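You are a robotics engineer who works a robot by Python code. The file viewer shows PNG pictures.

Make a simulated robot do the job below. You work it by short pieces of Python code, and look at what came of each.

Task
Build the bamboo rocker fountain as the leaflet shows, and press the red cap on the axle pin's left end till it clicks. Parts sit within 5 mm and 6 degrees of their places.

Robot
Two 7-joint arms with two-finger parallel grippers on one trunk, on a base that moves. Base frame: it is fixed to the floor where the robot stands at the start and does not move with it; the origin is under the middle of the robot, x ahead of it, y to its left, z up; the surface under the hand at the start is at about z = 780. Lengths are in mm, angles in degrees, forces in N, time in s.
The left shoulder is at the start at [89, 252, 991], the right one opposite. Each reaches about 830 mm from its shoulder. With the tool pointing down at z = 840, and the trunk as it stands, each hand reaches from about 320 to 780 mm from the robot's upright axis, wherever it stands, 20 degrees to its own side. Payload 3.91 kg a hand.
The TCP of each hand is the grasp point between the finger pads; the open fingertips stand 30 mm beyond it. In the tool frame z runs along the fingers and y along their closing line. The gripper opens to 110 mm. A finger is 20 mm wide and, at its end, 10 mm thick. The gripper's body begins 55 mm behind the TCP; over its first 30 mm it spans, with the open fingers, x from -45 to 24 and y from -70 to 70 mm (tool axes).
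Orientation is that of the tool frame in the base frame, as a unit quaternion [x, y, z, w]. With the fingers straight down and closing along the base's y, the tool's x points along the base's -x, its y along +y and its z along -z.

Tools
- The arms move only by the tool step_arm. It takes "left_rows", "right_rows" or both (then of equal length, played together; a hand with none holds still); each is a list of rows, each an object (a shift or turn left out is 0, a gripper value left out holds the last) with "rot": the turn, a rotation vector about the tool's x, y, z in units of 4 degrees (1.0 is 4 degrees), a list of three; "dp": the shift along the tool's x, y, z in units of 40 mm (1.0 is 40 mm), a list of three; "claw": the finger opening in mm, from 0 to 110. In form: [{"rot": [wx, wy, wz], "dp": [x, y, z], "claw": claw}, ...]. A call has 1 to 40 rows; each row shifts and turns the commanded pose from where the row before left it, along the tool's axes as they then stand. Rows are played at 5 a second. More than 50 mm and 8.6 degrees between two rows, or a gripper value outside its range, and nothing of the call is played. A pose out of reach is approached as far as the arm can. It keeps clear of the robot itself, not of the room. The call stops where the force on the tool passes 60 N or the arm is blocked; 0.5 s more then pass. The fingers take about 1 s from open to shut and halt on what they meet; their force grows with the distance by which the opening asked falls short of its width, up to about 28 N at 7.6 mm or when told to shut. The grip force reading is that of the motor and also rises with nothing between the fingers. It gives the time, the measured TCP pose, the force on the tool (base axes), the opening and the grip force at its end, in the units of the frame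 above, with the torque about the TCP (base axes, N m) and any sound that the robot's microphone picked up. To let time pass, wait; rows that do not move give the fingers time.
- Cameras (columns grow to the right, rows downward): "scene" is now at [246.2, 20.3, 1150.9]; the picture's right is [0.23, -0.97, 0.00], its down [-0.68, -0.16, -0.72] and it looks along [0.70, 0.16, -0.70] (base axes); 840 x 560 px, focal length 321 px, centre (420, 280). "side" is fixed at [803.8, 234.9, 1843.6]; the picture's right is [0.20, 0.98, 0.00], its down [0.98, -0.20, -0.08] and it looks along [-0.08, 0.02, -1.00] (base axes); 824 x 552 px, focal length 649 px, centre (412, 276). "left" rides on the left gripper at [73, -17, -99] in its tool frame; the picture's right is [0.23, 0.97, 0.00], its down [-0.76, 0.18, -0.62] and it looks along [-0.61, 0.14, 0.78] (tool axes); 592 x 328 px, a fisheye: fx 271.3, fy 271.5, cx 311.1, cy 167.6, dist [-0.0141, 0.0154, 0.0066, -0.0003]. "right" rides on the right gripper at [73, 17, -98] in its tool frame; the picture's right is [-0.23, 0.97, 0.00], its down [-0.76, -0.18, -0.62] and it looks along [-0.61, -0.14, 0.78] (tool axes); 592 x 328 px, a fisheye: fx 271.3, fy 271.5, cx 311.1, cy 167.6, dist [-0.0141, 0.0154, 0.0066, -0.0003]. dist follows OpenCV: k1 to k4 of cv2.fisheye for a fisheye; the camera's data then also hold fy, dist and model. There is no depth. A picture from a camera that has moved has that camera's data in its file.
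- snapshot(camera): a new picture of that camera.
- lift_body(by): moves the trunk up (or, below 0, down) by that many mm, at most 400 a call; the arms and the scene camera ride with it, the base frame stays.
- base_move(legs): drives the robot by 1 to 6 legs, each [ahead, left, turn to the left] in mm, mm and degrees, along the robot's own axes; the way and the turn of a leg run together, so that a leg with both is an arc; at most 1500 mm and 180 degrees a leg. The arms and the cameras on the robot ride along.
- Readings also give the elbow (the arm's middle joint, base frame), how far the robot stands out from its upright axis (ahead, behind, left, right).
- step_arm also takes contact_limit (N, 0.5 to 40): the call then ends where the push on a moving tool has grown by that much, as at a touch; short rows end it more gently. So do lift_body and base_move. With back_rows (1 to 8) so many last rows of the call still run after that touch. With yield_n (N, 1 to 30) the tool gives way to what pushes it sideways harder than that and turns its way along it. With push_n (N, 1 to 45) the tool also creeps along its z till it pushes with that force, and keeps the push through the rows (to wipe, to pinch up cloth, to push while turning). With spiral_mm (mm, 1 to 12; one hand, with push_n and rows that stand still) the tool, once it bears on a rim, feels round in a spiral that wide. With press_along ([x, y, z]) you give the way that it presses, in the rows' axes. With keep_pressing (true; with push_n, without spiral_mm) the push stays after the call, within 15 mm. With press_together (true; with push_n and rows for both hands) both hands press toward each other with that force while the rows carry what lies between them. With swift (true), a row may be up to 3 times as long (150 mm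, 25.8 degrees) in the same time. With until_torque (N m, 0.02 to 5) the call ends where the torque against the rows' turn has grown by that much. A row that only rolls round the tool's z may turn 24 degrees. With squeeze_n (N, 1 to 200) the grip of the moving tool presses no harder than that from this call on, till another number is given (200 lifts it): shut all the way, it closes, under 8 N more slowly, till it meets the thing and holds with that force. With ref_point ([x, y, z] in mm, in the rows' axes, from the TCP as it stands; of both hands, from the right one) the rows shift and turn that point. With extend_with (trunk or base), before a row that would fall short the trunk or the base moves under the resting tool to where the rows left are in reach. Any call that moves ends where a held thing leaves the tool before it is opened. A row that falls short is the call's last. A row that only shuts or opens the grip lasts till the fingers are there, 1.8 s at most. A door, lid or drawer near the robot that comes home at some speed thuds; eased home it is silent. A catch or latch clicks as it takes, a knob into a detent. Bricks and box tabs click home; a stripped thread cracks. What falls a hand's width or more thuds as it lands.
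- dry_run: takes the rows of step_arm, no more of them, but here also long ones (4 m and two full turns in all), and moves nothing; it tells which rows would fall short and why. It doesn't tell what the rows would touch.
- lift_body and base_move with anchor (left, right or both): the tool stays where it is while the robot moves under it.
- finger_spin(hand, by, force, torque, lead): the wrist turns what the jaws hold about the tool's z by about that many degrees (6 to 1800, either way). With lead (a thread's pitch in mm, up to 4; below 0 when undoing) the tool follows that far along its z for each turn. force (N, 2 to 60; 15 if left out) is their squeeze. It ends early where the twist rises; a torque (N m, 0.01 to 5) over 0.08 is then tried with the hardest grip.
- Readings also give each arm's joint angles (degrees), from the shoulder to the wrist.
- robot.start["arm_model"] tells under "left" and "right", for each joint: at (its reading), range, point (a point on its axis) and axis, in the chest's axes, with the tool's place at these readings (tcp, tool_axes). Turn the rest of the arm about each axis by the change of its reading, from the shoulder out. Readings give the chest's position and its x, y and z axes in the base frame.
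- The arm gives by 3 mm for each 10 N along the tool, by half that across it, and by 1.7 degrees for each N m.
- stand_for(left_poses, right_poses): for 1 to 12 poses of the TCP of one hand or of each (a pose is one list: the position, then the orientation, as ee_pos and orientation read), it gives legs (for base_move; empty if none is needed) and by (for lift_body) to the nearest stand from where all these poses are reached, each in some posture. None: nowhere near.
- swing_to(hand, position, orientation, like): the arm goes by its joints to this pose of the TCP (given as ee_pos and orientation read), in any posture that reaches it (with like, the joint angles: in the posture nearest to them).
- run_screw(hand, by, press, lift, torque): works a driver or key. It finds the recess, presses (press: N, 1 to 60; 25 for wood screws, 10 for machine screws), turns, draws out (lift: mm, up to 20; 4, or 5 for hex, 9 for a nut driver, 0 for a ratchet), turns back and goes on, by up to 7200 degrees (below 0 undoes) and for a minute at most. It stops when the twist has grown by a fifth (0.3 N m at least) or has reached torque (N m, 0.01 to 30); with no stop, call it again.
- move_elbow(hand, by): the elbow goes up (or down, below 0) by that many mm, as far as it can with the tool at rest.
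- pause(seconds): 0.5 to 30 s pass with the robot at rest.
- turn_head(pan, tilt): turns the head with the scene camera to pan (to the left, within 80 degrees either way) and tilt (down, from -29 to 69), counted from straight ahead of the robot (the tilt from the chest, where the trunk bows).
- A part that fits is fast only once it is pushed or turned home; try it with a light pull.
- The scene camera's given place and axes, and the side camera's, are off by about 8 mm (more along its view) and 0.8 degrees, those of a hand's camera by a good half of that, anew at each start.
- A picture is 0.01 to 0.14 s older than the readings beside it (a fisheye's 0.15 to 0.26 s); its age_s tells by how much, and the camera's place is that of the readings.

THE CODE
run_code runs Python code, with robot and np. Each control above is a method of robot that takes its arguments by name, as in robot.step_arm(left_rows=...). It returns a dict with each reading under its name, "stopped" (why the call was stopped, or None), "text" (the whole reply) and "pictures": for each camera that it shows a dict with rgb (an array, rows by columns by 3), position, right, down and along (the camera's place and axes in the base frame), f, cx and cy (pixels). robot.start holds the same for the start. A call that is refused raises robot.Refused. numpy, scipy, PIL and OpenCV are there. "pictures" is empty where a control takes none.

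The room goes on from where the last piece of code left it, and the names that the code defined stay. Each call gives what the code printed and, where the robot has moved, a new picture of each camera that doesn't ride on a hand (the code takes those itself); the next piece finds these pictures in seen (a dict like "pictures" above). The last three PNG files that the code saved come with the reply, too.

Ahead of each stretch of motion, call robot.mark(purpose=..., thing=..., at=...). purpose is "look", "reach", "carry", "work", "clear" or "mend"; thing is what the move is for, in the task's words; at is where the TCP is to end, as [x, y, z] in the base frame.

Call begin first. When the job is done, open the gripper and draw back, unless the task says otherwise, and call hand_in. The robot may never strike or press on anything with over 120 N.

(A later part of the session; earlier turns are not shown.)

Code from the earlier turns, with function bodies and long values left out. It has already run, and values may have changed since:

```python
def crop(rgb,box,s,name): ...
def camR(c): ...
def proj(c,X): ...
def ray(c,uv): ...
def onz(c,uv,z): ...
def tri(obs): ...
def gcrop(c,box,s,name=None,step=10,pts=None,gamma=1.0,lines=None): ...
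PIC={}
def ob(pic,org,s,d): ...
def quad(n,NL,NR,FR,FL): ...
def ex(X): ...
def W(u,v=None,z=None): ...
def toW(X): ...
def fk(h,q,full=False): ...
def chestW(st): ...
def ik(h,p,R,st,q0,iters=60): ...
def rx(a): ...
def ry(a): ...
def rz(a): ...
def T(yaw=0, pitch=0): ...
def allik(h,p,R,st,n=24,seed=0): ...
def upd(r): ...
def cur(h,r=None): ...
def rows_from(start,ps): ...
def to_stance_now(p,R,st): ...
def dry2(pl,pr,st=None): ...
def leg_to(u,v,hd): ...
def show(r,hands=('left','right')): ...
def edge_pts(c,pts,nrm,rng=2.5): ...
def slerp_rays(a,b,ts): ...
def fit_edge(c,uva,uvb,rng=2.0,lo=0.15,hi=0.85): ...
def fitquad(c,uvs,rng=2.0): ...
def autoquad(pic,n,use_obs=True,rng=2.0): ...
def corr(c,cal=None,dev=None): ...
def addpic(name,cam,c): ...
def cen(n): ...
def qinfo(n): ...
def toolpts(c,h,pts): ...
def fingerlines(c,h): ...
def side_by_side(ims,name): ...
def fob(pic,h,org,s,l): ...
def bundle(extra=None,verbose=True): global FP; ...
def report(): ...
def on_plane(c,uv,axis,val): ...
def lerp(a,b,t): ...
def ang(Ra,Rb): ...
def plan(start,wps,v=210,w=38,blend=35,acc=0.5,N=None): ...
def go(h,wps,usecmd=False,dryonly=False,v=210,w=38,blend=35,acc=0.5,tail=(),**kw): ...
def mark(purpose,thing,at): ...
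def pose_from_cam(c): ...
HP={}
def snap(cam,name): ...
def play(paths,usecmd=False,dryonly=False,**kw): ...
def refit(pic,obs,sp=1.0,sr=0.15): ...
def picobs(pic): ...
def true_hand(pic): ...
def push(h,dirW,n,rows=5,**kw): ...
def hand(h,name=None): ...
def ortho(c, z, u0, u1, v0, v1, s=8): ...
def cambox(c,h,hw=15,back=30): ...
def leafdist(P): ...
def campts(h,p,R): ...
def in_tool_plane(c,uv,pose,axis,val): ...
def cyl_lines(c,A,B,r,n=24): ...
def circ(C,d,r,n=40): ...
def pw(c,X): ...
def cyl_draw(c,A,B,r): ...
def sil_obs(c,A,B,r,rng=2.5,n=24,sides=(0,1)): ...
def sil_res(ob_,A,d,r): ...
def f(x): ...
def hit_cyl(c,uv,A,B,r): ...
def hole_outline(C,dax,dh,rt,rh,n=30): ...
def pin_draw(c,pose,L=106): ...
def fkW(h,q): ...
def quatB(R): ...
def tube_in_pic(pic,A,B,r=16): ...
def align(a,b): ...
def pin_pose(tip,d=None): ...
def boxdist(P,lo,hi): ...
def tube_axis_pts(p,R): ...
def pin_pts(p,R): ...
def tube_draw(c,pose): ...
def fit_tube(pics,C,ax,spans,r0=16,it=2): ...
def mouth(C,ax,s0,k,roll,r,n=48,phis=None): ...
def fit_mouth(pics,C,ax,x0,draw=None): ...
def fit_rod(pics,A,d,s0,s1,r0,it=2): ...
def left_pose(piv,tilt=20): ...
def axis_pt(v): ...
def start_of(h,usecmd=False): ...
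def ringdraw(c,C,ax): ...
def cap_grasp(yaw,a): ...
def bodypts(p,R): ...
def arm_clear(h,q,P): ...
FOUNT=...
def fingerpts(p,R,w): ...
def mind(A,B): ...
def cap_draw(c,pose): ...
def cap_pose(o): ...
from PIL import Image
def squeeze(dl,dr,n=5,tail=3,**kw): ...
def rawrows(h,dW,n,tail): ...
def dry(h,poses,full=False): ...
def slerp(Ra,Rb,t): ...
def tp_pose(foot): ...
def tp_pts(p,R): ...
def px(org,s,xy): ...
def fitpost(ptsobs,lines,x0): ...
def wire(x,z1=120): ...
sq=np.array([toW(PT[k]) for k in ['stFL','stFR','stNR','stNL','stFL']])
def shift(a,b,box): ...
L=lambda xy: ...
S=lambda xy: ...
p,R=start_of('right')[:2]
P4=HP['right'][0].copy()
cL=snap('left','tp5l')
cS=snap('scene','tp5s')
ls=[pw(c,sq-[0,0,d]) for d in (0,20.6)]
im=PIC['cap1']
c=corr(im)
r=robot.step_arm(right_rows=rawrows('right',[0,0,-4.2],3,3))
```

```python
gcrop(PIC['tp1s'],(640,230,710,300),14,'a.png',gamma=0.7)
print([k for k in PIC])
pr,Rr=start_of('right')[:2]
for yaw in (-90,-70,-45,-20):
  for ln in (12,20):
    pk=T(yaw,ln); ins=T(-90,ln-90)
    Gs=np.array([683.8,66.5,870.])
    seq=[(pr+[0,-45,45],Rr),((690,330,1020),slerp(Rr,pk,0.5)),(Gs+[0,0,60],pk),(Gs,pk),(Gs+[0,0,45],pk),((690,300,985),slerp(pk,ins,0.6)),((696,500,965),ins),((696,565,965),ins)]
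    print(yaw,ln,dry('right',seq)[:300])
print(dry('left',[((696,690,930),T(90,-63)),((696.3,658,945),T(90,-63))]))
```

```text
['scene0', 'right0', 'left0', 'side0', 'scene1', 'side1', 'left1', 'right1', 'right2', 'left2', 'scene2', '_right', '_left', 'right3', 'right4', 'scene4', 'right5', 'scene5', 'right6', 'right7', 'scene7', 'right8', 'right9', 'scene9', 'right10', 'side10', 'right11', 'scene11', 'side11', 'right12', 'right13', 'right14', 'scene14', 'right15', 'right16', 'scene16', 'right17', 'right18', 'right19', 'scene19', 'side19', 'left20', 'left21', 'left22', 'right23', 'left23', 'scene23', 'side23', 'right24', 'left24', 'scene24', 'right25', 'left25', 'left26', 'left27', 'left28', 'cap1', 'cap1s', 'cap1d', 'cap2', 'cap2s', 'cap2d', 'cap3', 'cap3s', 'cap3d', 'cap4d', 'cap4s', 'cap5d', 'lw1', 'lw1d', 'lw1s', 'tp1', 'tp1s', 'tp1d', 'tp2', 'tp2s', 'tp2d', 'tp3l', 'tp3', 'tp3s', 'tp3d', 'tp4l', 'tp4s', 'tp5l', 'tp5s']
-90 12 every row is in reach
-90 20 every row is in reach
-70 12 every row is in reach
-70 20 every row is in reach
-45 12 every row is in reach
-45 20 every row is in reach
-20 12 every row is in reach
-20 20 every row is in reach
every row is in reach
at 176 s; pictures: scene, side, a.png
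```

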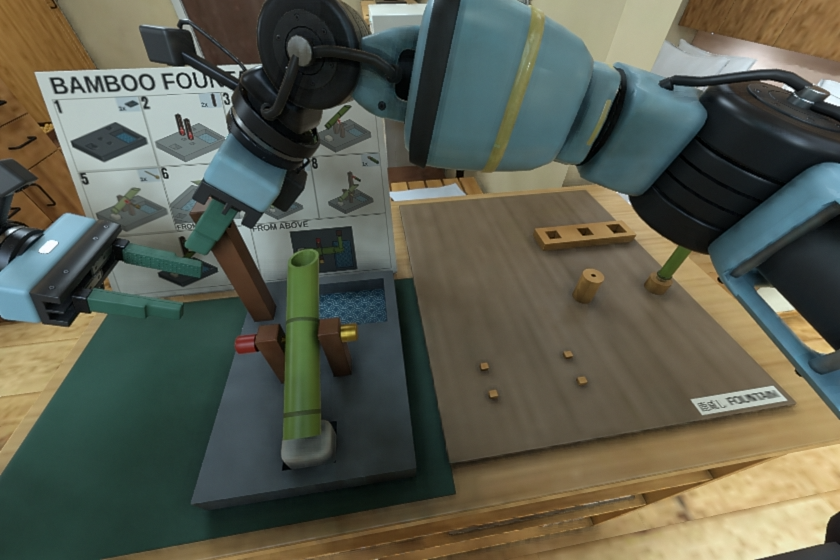

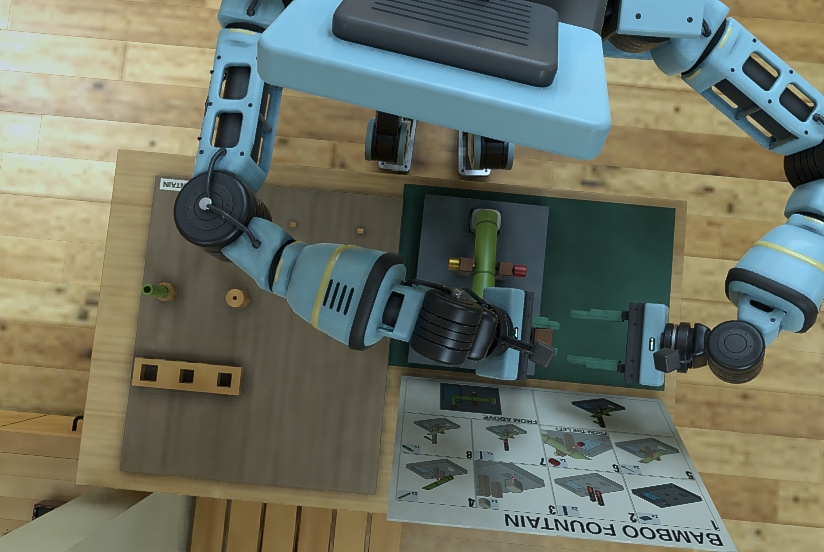

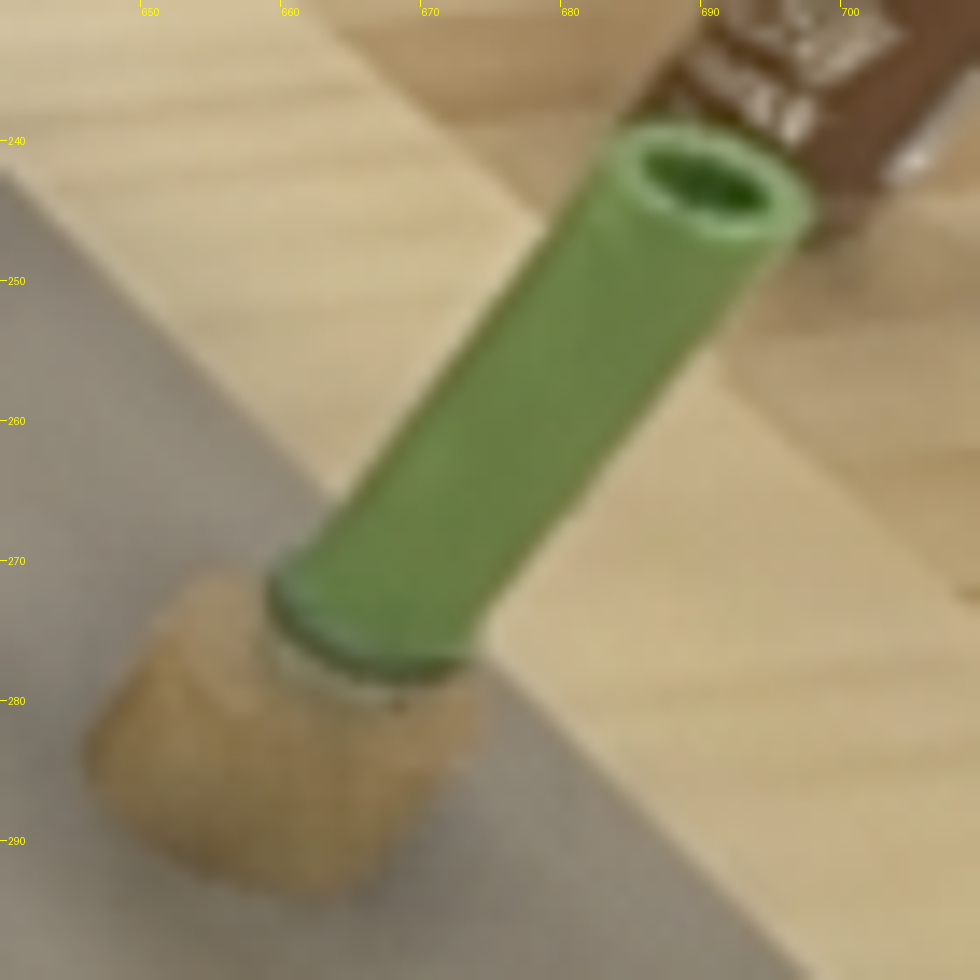

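```python
pk=T(-75,18)
SG=np.array([683.8,66.5,857.])-12*pk[:,2]; print(SG, pk[:,2])
pr,Rr=start_of('right')[:2]; pl,Rl=start_of('left')[:2]
RB=(pr+np.array([0,-52,45]),Rr)
wr=[(np.array([692.,470,1030]),slerp(Rr,pk,0.18),45,50),(np.array([686.,200,1000]),slerp(Rr,pk,0.8),45,60),(SG+[0,6,75],pk,45,25),(SG+[0,0,45],pk,45)]
PR=plan((RB[0],RB[1],50),wr)
LH=(np.array([696.3,658.,945]),T(90,-63))
wl=[(np.array([696.3,700,940]),LH[1],48,20),(LH[0],LH[1],44)]
PL=[(pl,Rl,55)]*2+list(plan((pl,Rl,55),wl,v=70))
POST=np.array([[696.3+a,638.3+b,z] for a in(-12,0,12) for b in(-12,0,12) for z in np.linspace(812,979,20)])
for i,(p,R,cw) in enumerate(PR):
    P=np.vstack([campts('right',p,R),bodypts(p,R),fingerpts(p,R,cw)])
    q,Q,cq=PL[min(i,len(PL)-1)]; LP=np.vstack([campts('left',q,Q),bodypts(q,Q),fingerpts(q,Q,cq)])
    print(np.round(p),'leaf',np.round(np.min(leafdist(P))),np.round(np.min(leafdist(LP))),'fount',np.round(mind(P,FOUNT)),'post',np.round(mind(P,POST)),np.round(mind(LP,POST)),'hands',np.round(mind(P,LP)),'zmin',np.round(P[:,2].min()))
OVR={'right':RB}
try: print(dry('right',[RB]+[(p,R) for p,R,c in PR]))
finally: OVR={}
print(dry('right',[RB]+[(p,R) for p,R,c in PR]))
```

```text
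[682.84  70.08 868.41] [ 0.08 -0.3  -0.95]
[ 696.  577. 1009.] leaf 136.0 78.0 fount 63.0 post 29.0 44.0 hands 140.0 zmin 981.0
[ 695.  553. 1014.] leaf 139.0 78.0 fount 63.0 post 50.0 44.0 hands 159.0 zmin 985.0
[ 694.  516. 1021.] leaf 145.0 79.0 fount 76.0 post 88.0 43.0 hands 189.0 zmin 991.0
[ 692.  475. 1026.] leaf 149.0 82.0 fount 101.0 post 129.0 40.0 hands 219.0 zmin 995.0
[ 691.  434. 1026.] leaf 151.0 86.0 fount 127.0 post 170.0 35.0 hands 245.0 zmin 993.0
[ 690.  393. 1021.] leaf 159.0 91.0 fount 158.0 post 210.0 30.0 hands 273.0 zmin 989.0
[ 689.  353. 1017.] leaf 172.0 95.0 fount 189.0 post 252.0 24.0 hands 303.0 zmin 984.0
[ 688.  312. 1012.] leaf 194.0 98.0 fount 225.0 post 287.0 15.0 hands 332.0 zmin 980.0
[ 688.  271. 1008.] leaf 222.0 100.0 fount 263.0 post 306.0 12.0 hands 346.0 zmin 976.0
[ 687.  231. 1002.] leaf 254.0 101.0 fount 293.0 post 325.0 11.0 hands 352.0 zmin 971.0
[686. 191. 992.] leaf 277.0 101.0 fount 305.0 post 346.0 11.0 hands 363.0 zmin 961.0
[685. 153. 978.] leaf 289.0 101.0 fount 316.0 post 369.0 11.0 hands 381.0 zmin 946.0
[684. 115. 961.] leaf 304.0 101.0 fount 329.0 post 395.0 11.0 hands 404.0 zmin 930.0
[683.  83. 942.] leaf 317.0 101.0 fount 343.0 post 419.0 11.0 hands 425.0 zmin 911.0
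[683.  72. 921.] leaf 319.0 101.0 fount 345.0 post 427.0 11.0 hands 431.0 zmin 890.0
[683.  70. 913.] leaf 317.0 101.0 fount 344.0 post 428.0 11.0 hands 432.0 zmin 882.0
every row is in reach
every row is in reach
at 176 s; pictures: scene, side
```

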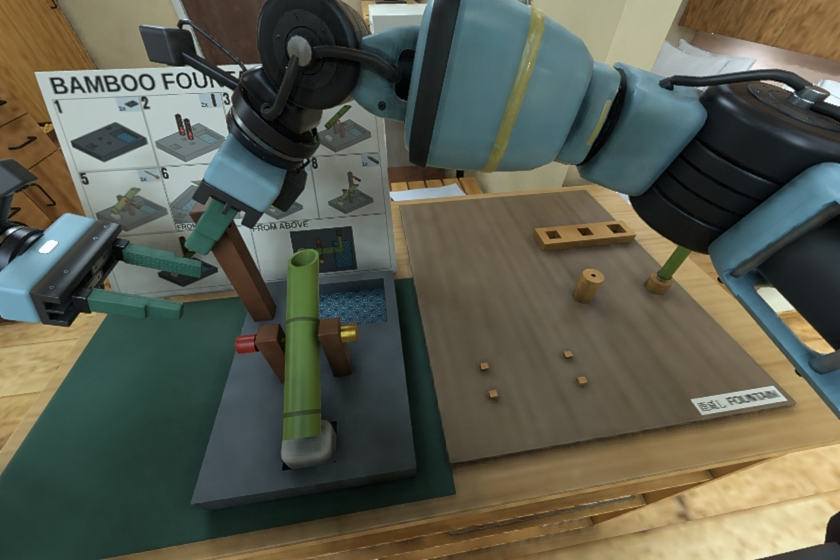

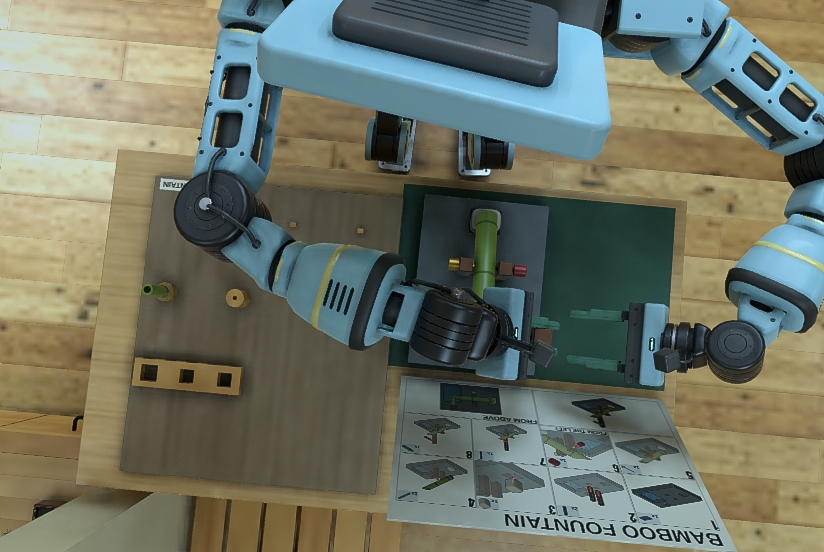

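```python
mark('clear','tall post',RB[0])
path=[(pr+[0,0,2.5],Rr,50)]*3+list(plan((pr+[0,0,2.5],Rr,50),[(RB[0],RB[1],50)],v=150))
r=play({'right':path})
cS=snap('scene','tp6s')
pr,Rr=start_of('right')[:2]
PR=plan((pr,Rr,50),wr); PR=list(PR)+[PR[-1]]*3
mark('reach','spout',SG)
r=play({'right':PR,'left':PL})
cR=snap('right','sp1'); cL=snap('left','sp1l'); cS=snap('scene','sp1s'); cD=snap('side','sp1d')
c=corr(cR)
gcrop(cR,(240,20,380,170),6,'a.png',gamma=0.7,lines=cyl_draw(c,np.array([683.8,66.5,873]),np.array([683.8,66.5,813]),8.7))
Image.fromarray(cL['rgb']).resize((1184,656),Image.LANCZOS).save('b.png')
gcrop(cS,(150,170,330,340),6,'c.png',gamma=0.7)
```

```text
right n 8 at [ 695.68  586.57 1004.15] err [-0.16  1.93 -3.64] rot [ 0.05 -0.02  0.01] reading-cam [ 1.36 -1.8   0.05]
t 177.9 stopped: None
right W [ 697.03  584.77 1004.2 ] z [0.002, 0.708, -0.707] y [1.0, -0.001, 0.002] F [-0.2 -0.3  0.8] Tq [0.   0.02 0.03] w 49.7 gf 0.1 
   q [135.7, 16.4, -78.0, 86.0, -68.6, 61.8, -18.0] elbow [ 582.  175. 1056.]
   right joints allow a turn about the tool's z of [230.0, -150.0]
right n 19 at [682.    68.85 913.01] err [-0.84 -1.24 -0.4 ] rot [ 0.13  0.02 -0.09] reading-cam [ 0.7  -0.55  0.69]
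left n 19 at [696.8  658.02 943.66] err [ 0.5   0.02 -1.34] rot [-0.12  0.18  0.19] reading-cam [-0.13 -0.34 -0.36]
t 181.8 stopped: None
right W [682.7   68.29 913.7 ] z [0.08, -0.297, -0.952] y [0.966, 0.257, 0.001] F [ 0.2 -0.   0. ] Tq [0.03 0.02 0.01] w 44.5 gf 0.0 
   q [142.8, 66.1, -93.3, 105.7, -96.8, 107.3, -66.7] elbow [ 423.  -56. 1040.]
left W [696.67 657.68 943.3 ] z [0.002, -0.892, -0.452] y [-1.0, -0.004, 0.003] F [-0.4  0.1 -0.7] Tq [ 0.   -0.01 -0.01] w 44.6 gf 0.0 
   q [118.5, 55.5, -73.5, 98.4, 138.2, -61.1, 121.4] elbow [446. 998. 974.]
   left joints allow a turn about the tool's z of [310.0, -70.0]
   right joints allow a turn about the tool's z of [240.0, -100.0]
at 182 s; pictures: scene, side, a.png, b.png, c.png
```

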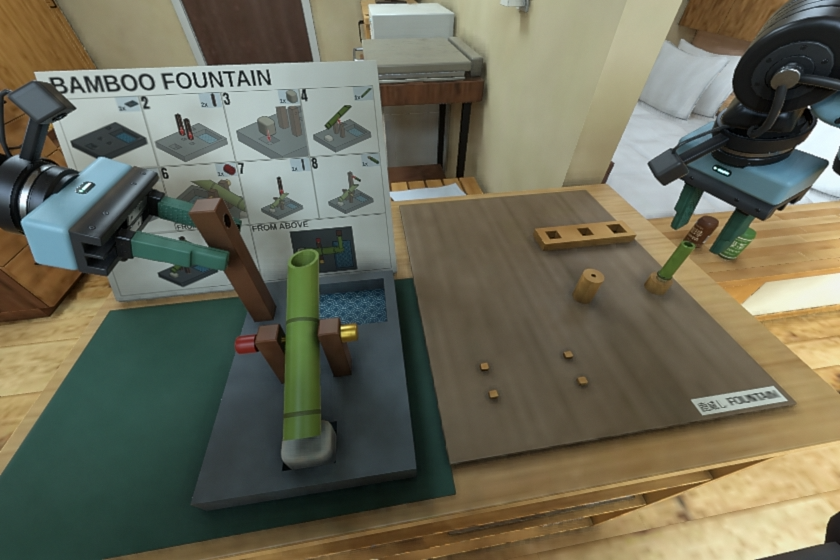

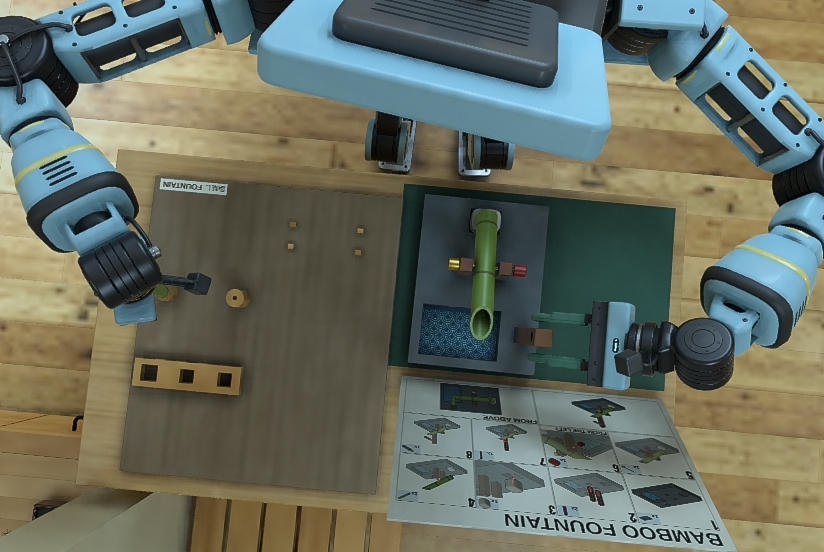

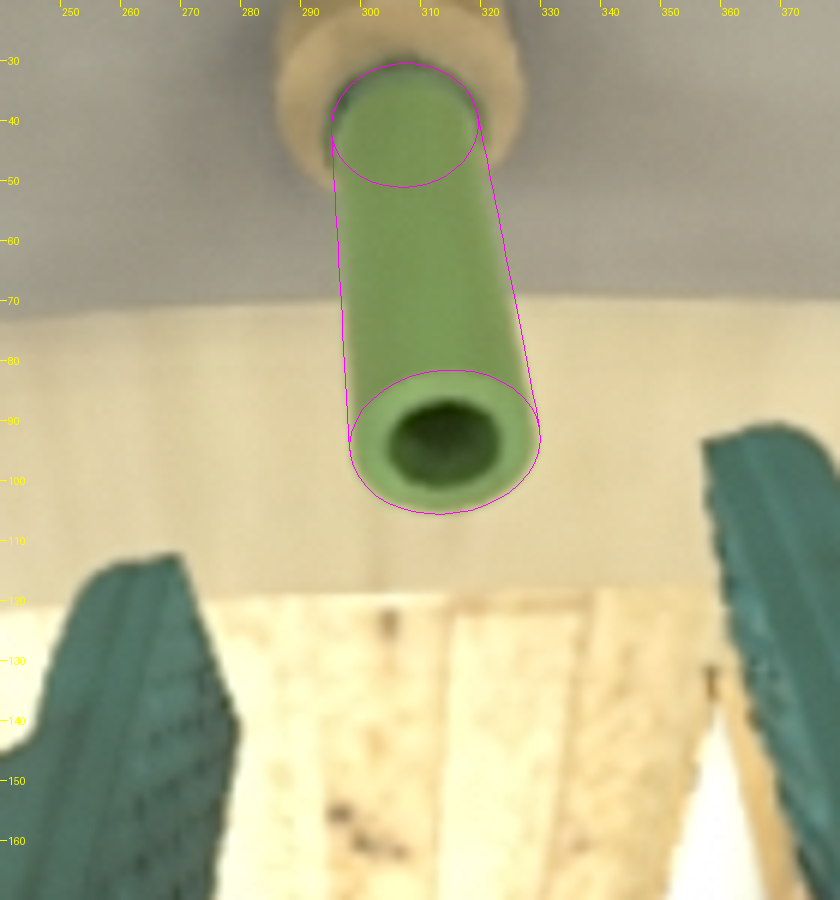

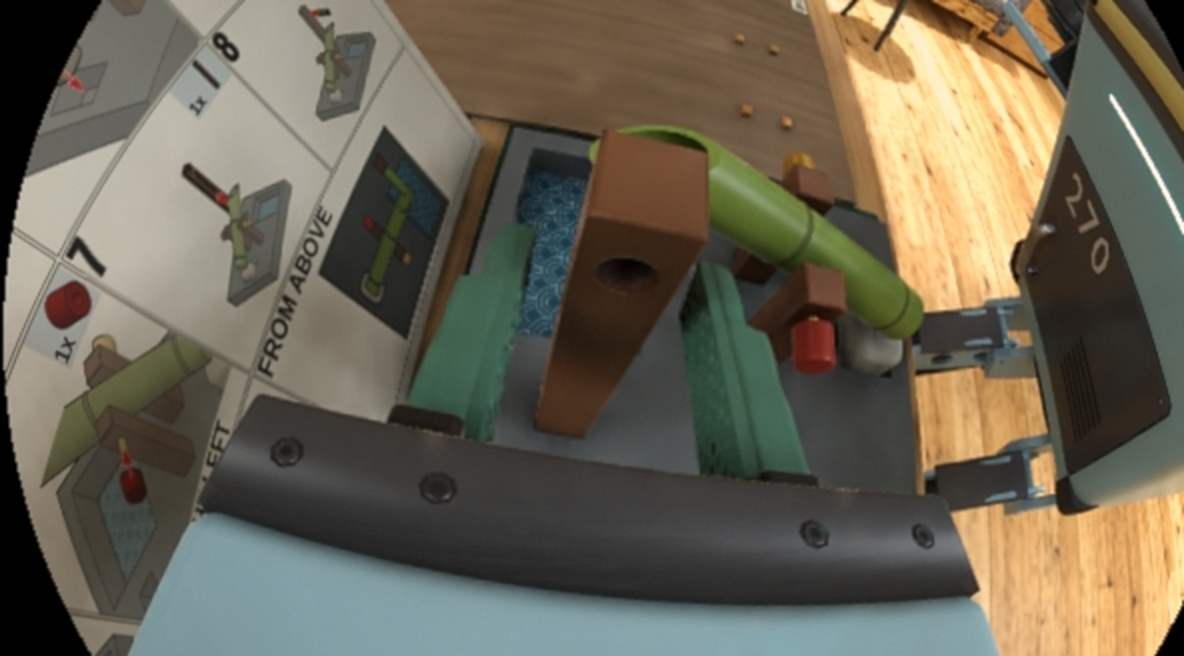

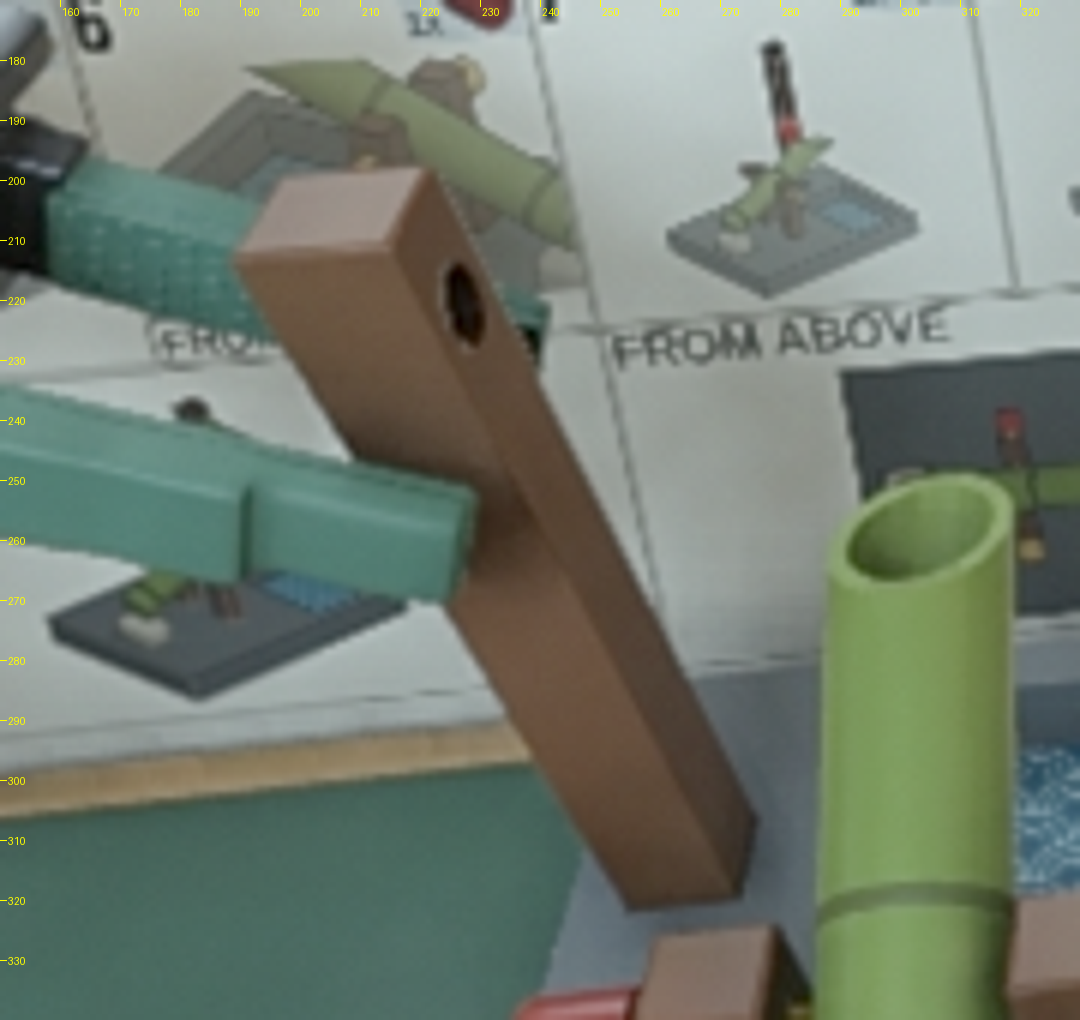

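```python
gcrop(cL,(260,55,370,225),6,'a.png',gamma=0.6)
gcrop(cS,(180,190,245,240),16,'b.png',gamma=0.6)
gcrop(cD,(505,315,565,360),16,'c.png',gamma=0.6)
cl=corr(cL)
print([np.round(pw(cl,np.array([696.3+a,638.3+b,979]))[0],1) for a,b in ((11.8,11.8),(11.8,-11.8),(-11.8,-11.8),(-11.8,11.8))], pw(cl,sq))
```

```text
[array([295.5, 106.3]), array([303.2,  64.2]), array([355.6,  76.7]), array([355. , 119.4])] [[267.88 214.85]
 [271.8  190.85]
 [296.28 195.08]
 [292.93 218.91]
 [267.88 214.85]]
at 182 s; pictures: a.png, b.png, c.png
```

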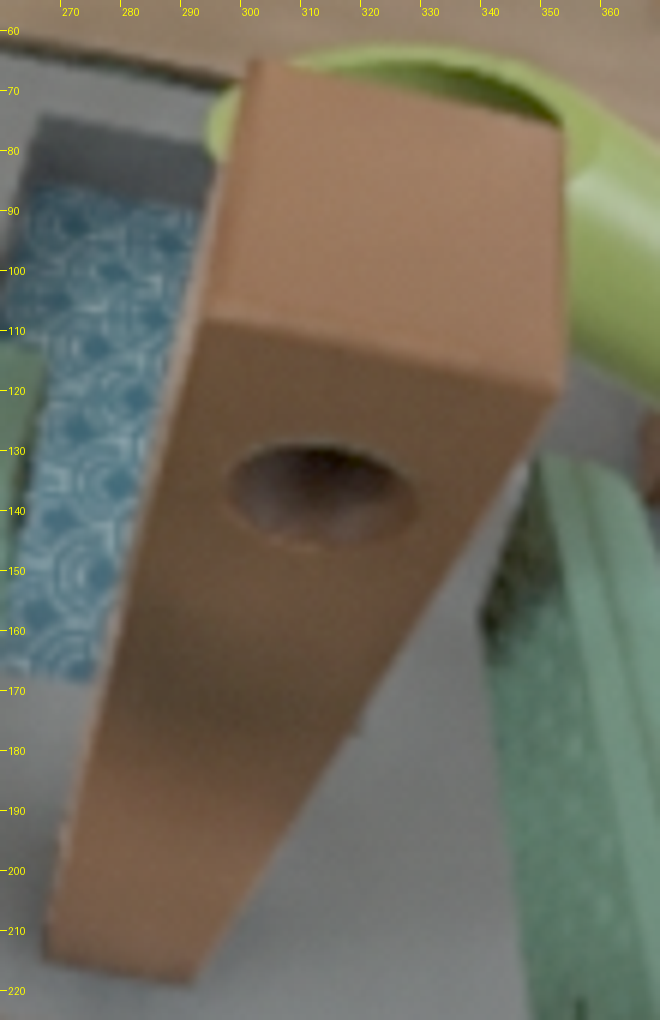

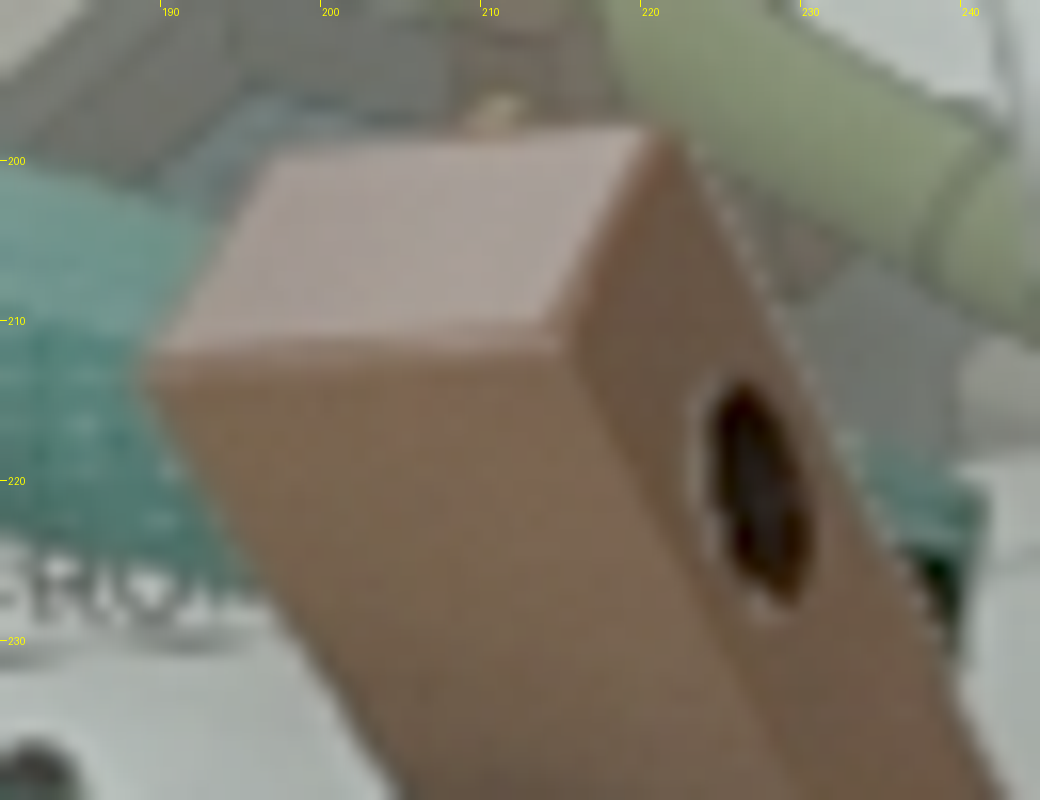

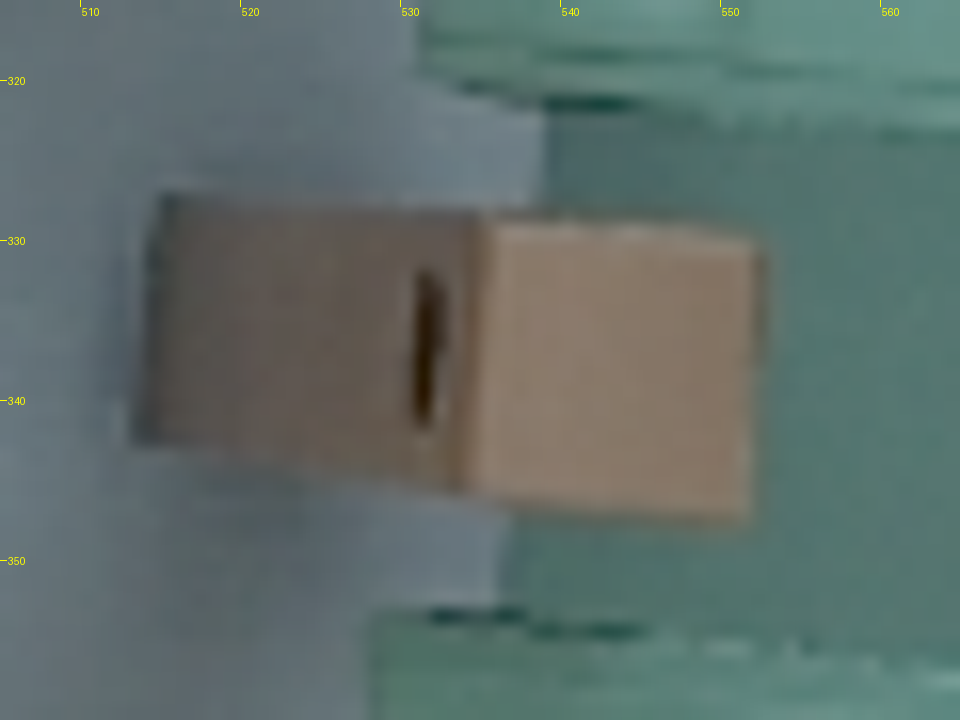

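```python
pr,Rr=start_of('right')[:2]; pl,Rl=start_of('left')[:2]
PR=list(plan((pr,Rr,45),[(SG,pk,32)],v=80)); PR=PR+[(PR[-1][0],PR[-1][1],0)]*4
PL=[(pl,Rl,44-(44-30)*min(1,(i+1)/4)) for i in range(len(PR)-4)]+[(pl,Rl,0)]*4
mark('reach','spout',SG)
r=play({'right':PR,'left':PL})
cR=snap('right','sp2'); cL=snap('left','sp2l'); cS=snap('scene','sp2s'); cD=snap('side','sp2d')
c=corr(cR)
gcrop(cR,(250,30,380,190),6,'a.png',gamma=0.7,lines=cyl_draw(c,np.array([683.8,66.5,873]),np.array([683.8,66.5,813]),8.4))
gcrop(cL,(260,55,370,225),6,'b.png',gamma=0.6)
gcrop(cS,(630,190,760,300),8,'c.png',gamma=0.7)
```

```text
right n 10 at [682.05  70.12 868.23] err [-0.8   0.04 -0.19] rot [-0.41  0.15 -0.16] reading-cam [ 0.94 -0.06  0.37]
left n 10 at [696.76 658.14 943.76] err [-0.04  0.12  0.1 ] rot [-0.02  0.05  0.03] reading-cam [-0.12 -0.37 -0.36]
t 184.4 stopped: None
right W [682.98  70.06 868.6 ] z [0.077, -0.306, -0.949] y [0.967, 0.255, -0.004] F [ 0.5 -1.2  0.8] Tq [-0.06 -0.05  0.02] w 15.8 gf 28.1 
   q [136.8, 66.8, -94.9, 107.7, -100.7, 102.1, -64.5] elbow [ 422.  -57. 1026.]
left W [696.64 657.77 943.4 ] z [0.003, -0.892, -0.451] y [-1.0, -0.005, 0.004] F [0.9 0.1 1.1] Tq [ 0.01  0.01 -0.01] w 23.7 gf 27.9 
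   q [117.7, 55.4, -73.8, 98.2, 138.2, -60.9, 120.7] elbow [ 448. 1000.  976.]
   left joints allow a turn about the tool's z of [310.0, -70.0]
   right joints allow a turn about the tool's z of [230.0, -100.0]
at 184 s; pictures: scene, side, a.png, b.png, c.png
```

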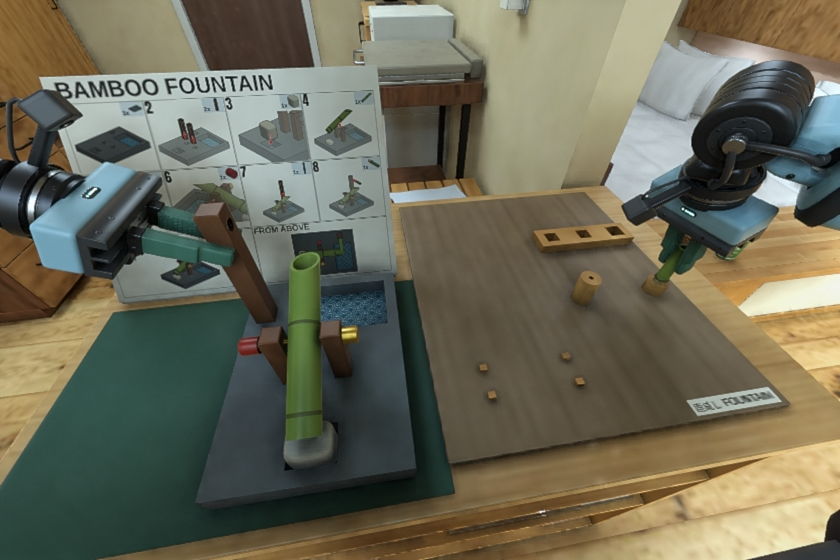

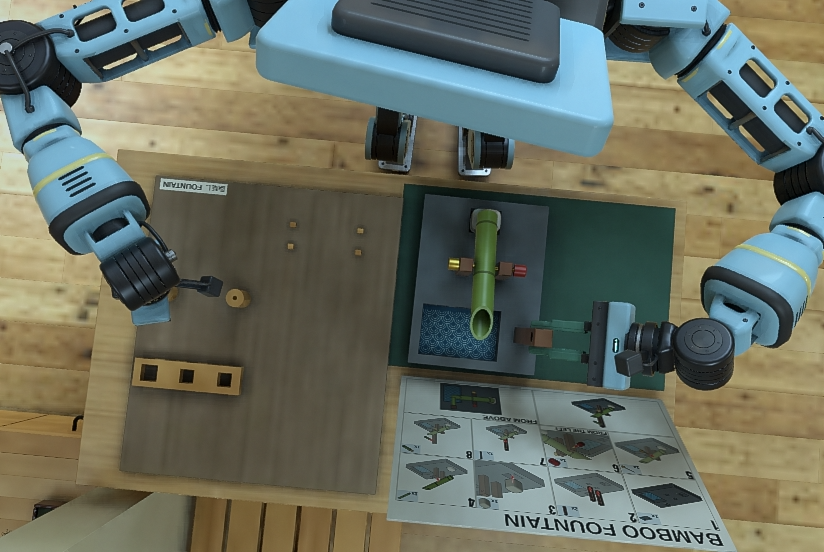

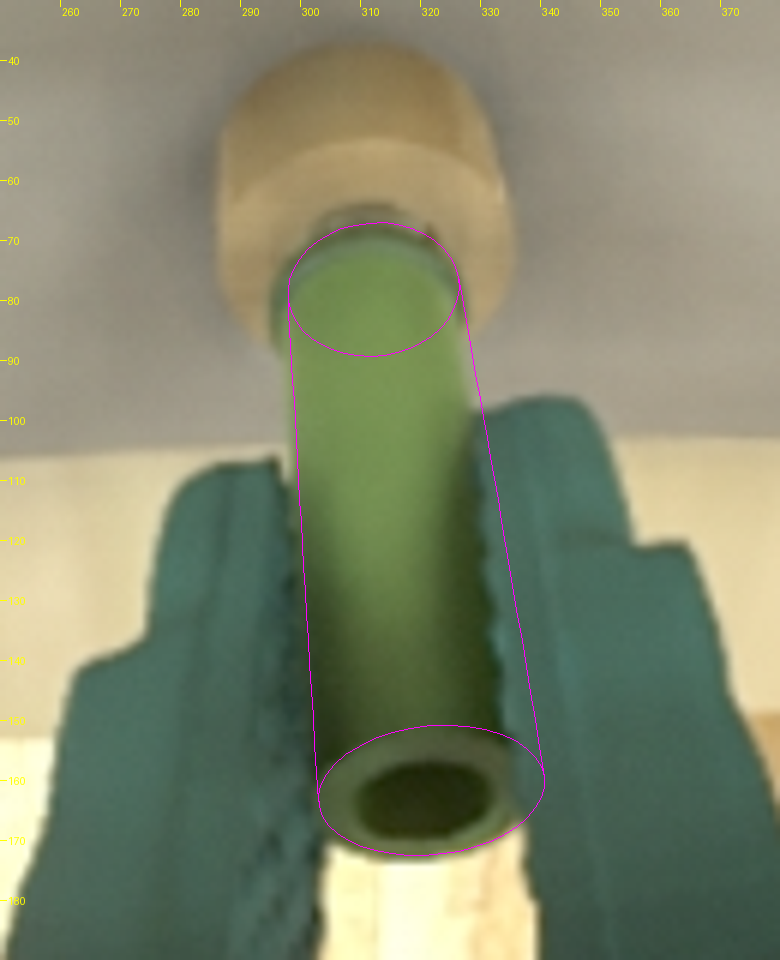

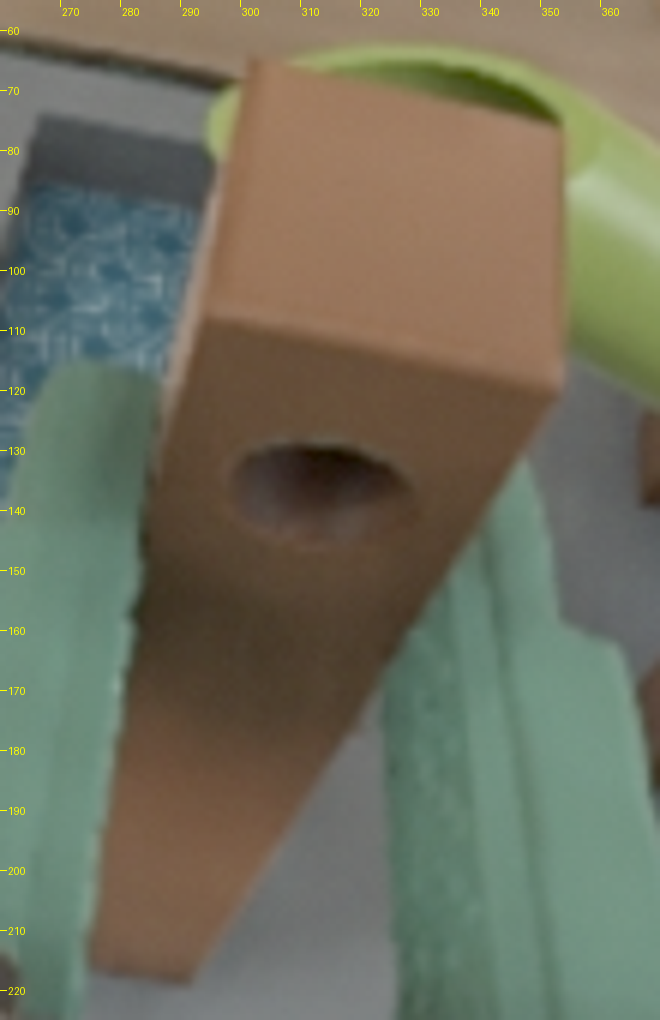

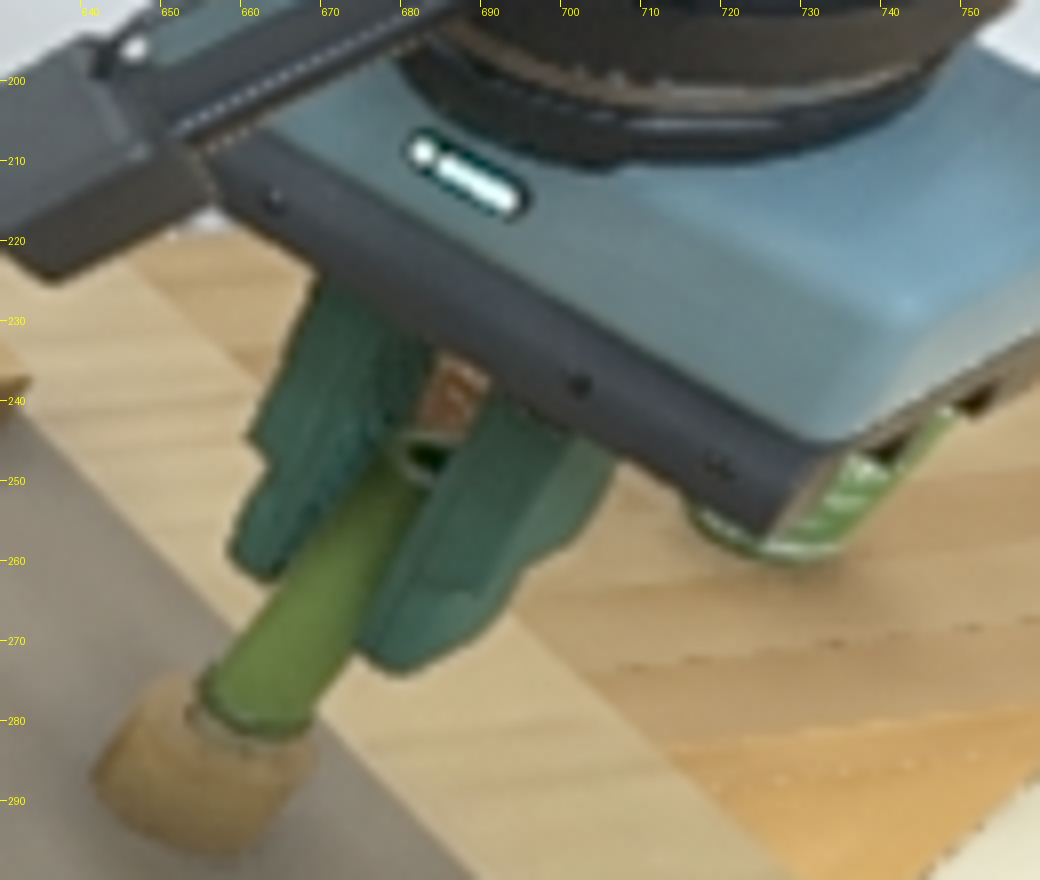

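```python
p,R=HP['right']
SAX=R.T@np.array([0,0,-1.]); S0=R.T@(np.array([683.8,66.5,873.])-p); print(SAX,S0)
S0[1]=0; SAX[1]=0; SAX/=np.linalg.norm(SAX)
SLEN=85.7; STIP=S0+SLEN*SAX; lnS=np.degrees(np.arctan2(SAX[0],SAX[2])); print(lnS,STIP)
INS=T(-90,lnS-90); print(INS@SAX)
HOLE=np.array([696.8,626.5,960.4])
def sp_pose(tip): return np.array(tip,float)-INS@STIP,INS
SH=sp_pose(HOLE+[0,-11,0]); print(SH[0])
pr,Rr=start_of('right')[:2]
wps=[(pr+[0,0,42],Rr,0,14),(np.array([686.,140,965]),slerp(Rr,INS,0.22),0,45),(np.array([694.,400,985]),slerp(Rr,INS,0.92),0,60),(SH[0]+[0,-60,3],INS,0,25),(SH[0],INS,0)]
ps=plan((pr,Rr,0),wps,v=180,acc=0.7)
pl,Rl=HP['left']; LP=np.vstack([campts('left',pl,Rl),bodypts(pl,Rl),fingerpts(pl,Rl,24)])
for p,R,cw in ps:
    P=np.vstack([campts('right',p,R),bodypts(p,R),fingerpts(p,R,16)]); Q=np.array([p+R@(S0+t*SAX) for t in np.linspace(0,SLEN,12)])
    print(np.round(p),'tip',np.round(Q[-1]),'leaf',np.round(np.min(leafdist(np.vstack([P,Q])))),'fount',np.round(mind(P,FOUNT)),np.round(mind(Q,FOUNT)),'left',np.round(mind(np.vstack([P,Q]),LP)))
go('right',wps,dryonly=True,v=180,acc=0.7)
print(dry('right',[(p,R) for p,R,c in ps]+[sp_pose(HOLE+[0,28,0])]))
p,R=sp_pose(HOLE+[0,25,0]); P=np.vstack([campts('right',p,R),bodypts(p,R),fingerpts(p,R,16),fingerpts(p,R,40)]); print(mind(P,FOUNT),mind(P,LP))
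```

```text
[0.31 0.   0.95] [-5.26  0.75 -3.29]
18.354036878671096 [21.73  0.   78.05]
[-0.  1. -0.]
[696.8  534.58 964.35]
[682.  70. 873.] tip [683.  66. 792.] leaf 305.0 fount 334.0 464.0 left 428.0
[682.  70. 887.] tip [683.  66. 806.] leaf 309.0 fount 337.0 463.0 left 429.0
[682.  74. 910.] tip [683.  71. 829.] leaf 315.0 fount 341.0 460.0 left 429.0
[684.  97. 931.] tip [683. 103. 850.] leaf 312.0 fount 340.0 429.0 left 421.0
[685. 122. 949.] tip [683. 139. 870.] leaf 310.0 fount 342.0 392.0 left 416.0
[686. 150. 962.] tip [684. 176. 885.] leaf 307.0 fount 344.0 355.0 left 411.0
[687. 179. 968.] tip [684. 215. 895.] leaf 277.0 fount 340.0 318.0 left 405.0
[688. 208. 970.] tip [684. 253. 903.] leaf 247.0 fount 309.0 281.0 left 375.0
[689. 238. 973.] tip [685. 291. 911.] leaf 219.0 fount 278.0 245.0 left 337.0
[690. 268. 975.] tip [686. 328. 921.] leaf 196.0 fount 248.0 211.0 left 299.0
[691. 298. 977.] tip [687. 364. 931.] leaf 179.0 fount 219.0 181.0 left 263.0
[692. 328. 979.] tip [689. 399. 942.] leaf 168.0 fount 193.0 151.0 left 227.0
[693. 358. 981.] tip [690. 434. 953.] leaf 163.0 fount 168.0 120.0 left 194.0
[694. 392. 982.] tip [692. 470. 963.] leaf 149.0 fount 139.0 92.0 left 158.0
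[695. 426. 978.] tip [694. 506. 968.] leaf 142.0 fount 107.0 68.0 left 124.0
[696. 460. 971.] tip [696. 540. 965.] leaf 127.0 fount 73.0 52.0 left 91.0
[697. 492. 967.] tip [697. 573. 963.] leaf 114.0 fount 44.0 49.0 left 60.0
[697. 516. 965.] tip [697. 597. 961.] leaf 111.0 fount 30.0 48.0 left 39.0
[697. 530. 965.] tip [697. 611. 961.] leaf 110.0 fount 27.0 48.0 left 29.0
[697. 535. 964.] tip [697. 616. 960.] leaf 110.0 fount 28.0 47.0 left 27.0
20 rows: every row is in reach
every row is in reach
31.238688626378764 31.715305142277085
at 184 s; pictures: scene, side
```

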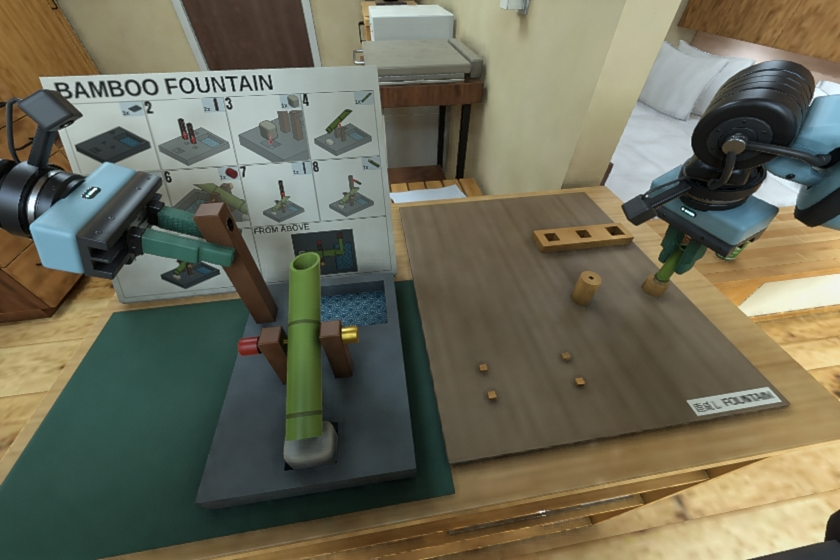

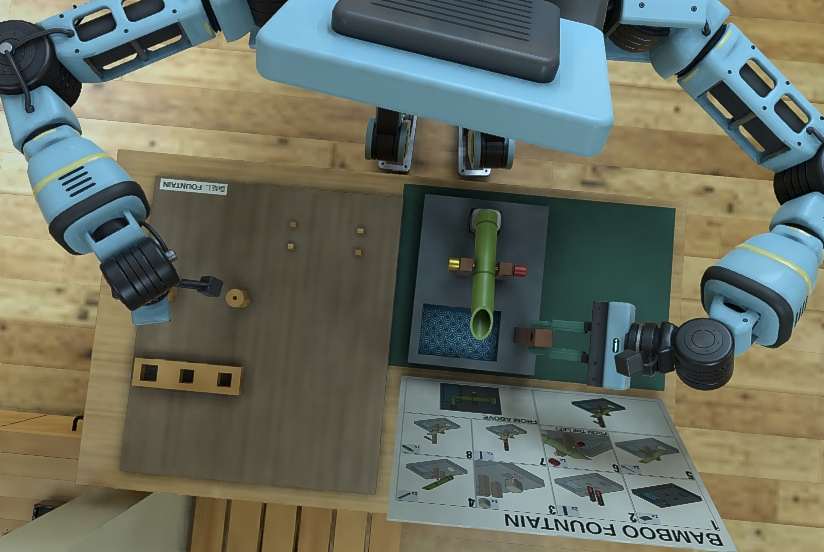

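```python
wps[0]=(pr+[0,0,52],Rr,0,14)
wps[1]=(np.array([686.,140,968]),slerp(Rr,INS,0.22),0,45)
go('right',wps,dryonly=True,v=180,acc=0.7)
mark('carry','spout',sp_pose(HOLE+[0,24,0])[0])
r=go('right',wps,v=180,acc=0.7,tail=[None]*3); show(r,('left',))
cR=snap('right','sp3'); cL=snap('left','sp3l'); cS=snap('scene','sp3s'); cD=snap('side','sp3d')
Image.fromarray(cR['rgb']).resize((1184,656),Image.LANCZOS).save('a.png')
gcrop(cS,(180,175,340,260),7,'b.png',gamma=0.6)
gcrop(cL,(260,0,380,160),6,'c.png',gamma=0.6)
```

```text
20 rows: every row is in reach
right n 23 at [696.74 535.1  966.37] err [-0.06  0.53  2.02] rot [ 0.06 -0.05 -0.07] reading-cam [ 0.76 -0.48 -0.47]
t 189.1 stopped: None
right W [697.51 534.63 965.9 ] z [0.0, 0.95, -0.314] y [1.0, -0.0, -0.0] F [-0.4  1.1 -0.6] Tq [ 0.02 -0.    0.  ] w 15.8 gf 27.6 
   q [120.4, 33.2, -78.2, 100.3, -55.3, 35.0, -39.4] elbow [557.  84. 978.]
   right joints allow a turn about the tool's z of [300.0, -140.0]
t 189.1 stopped: None
left W [696.64 657.77 943.4 ] z [0.005, -0.893, -0.451] y [-1.0, -0.008, 0.003] F [-0.6 -0.6  0.6] Tq [-0.01 -0.    0.01] w 23.7 gf 27.9 
   q [117.7, 55.4, -73.8, 98.2, 138.2, -60.9, 120.7] elbow [ 448. 1000.  976.]
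   right joints allow a turn about the tool's z of [300.0, -140.0]
at 189 s; pictures: scene, side, a.png, b.png, c.png
```

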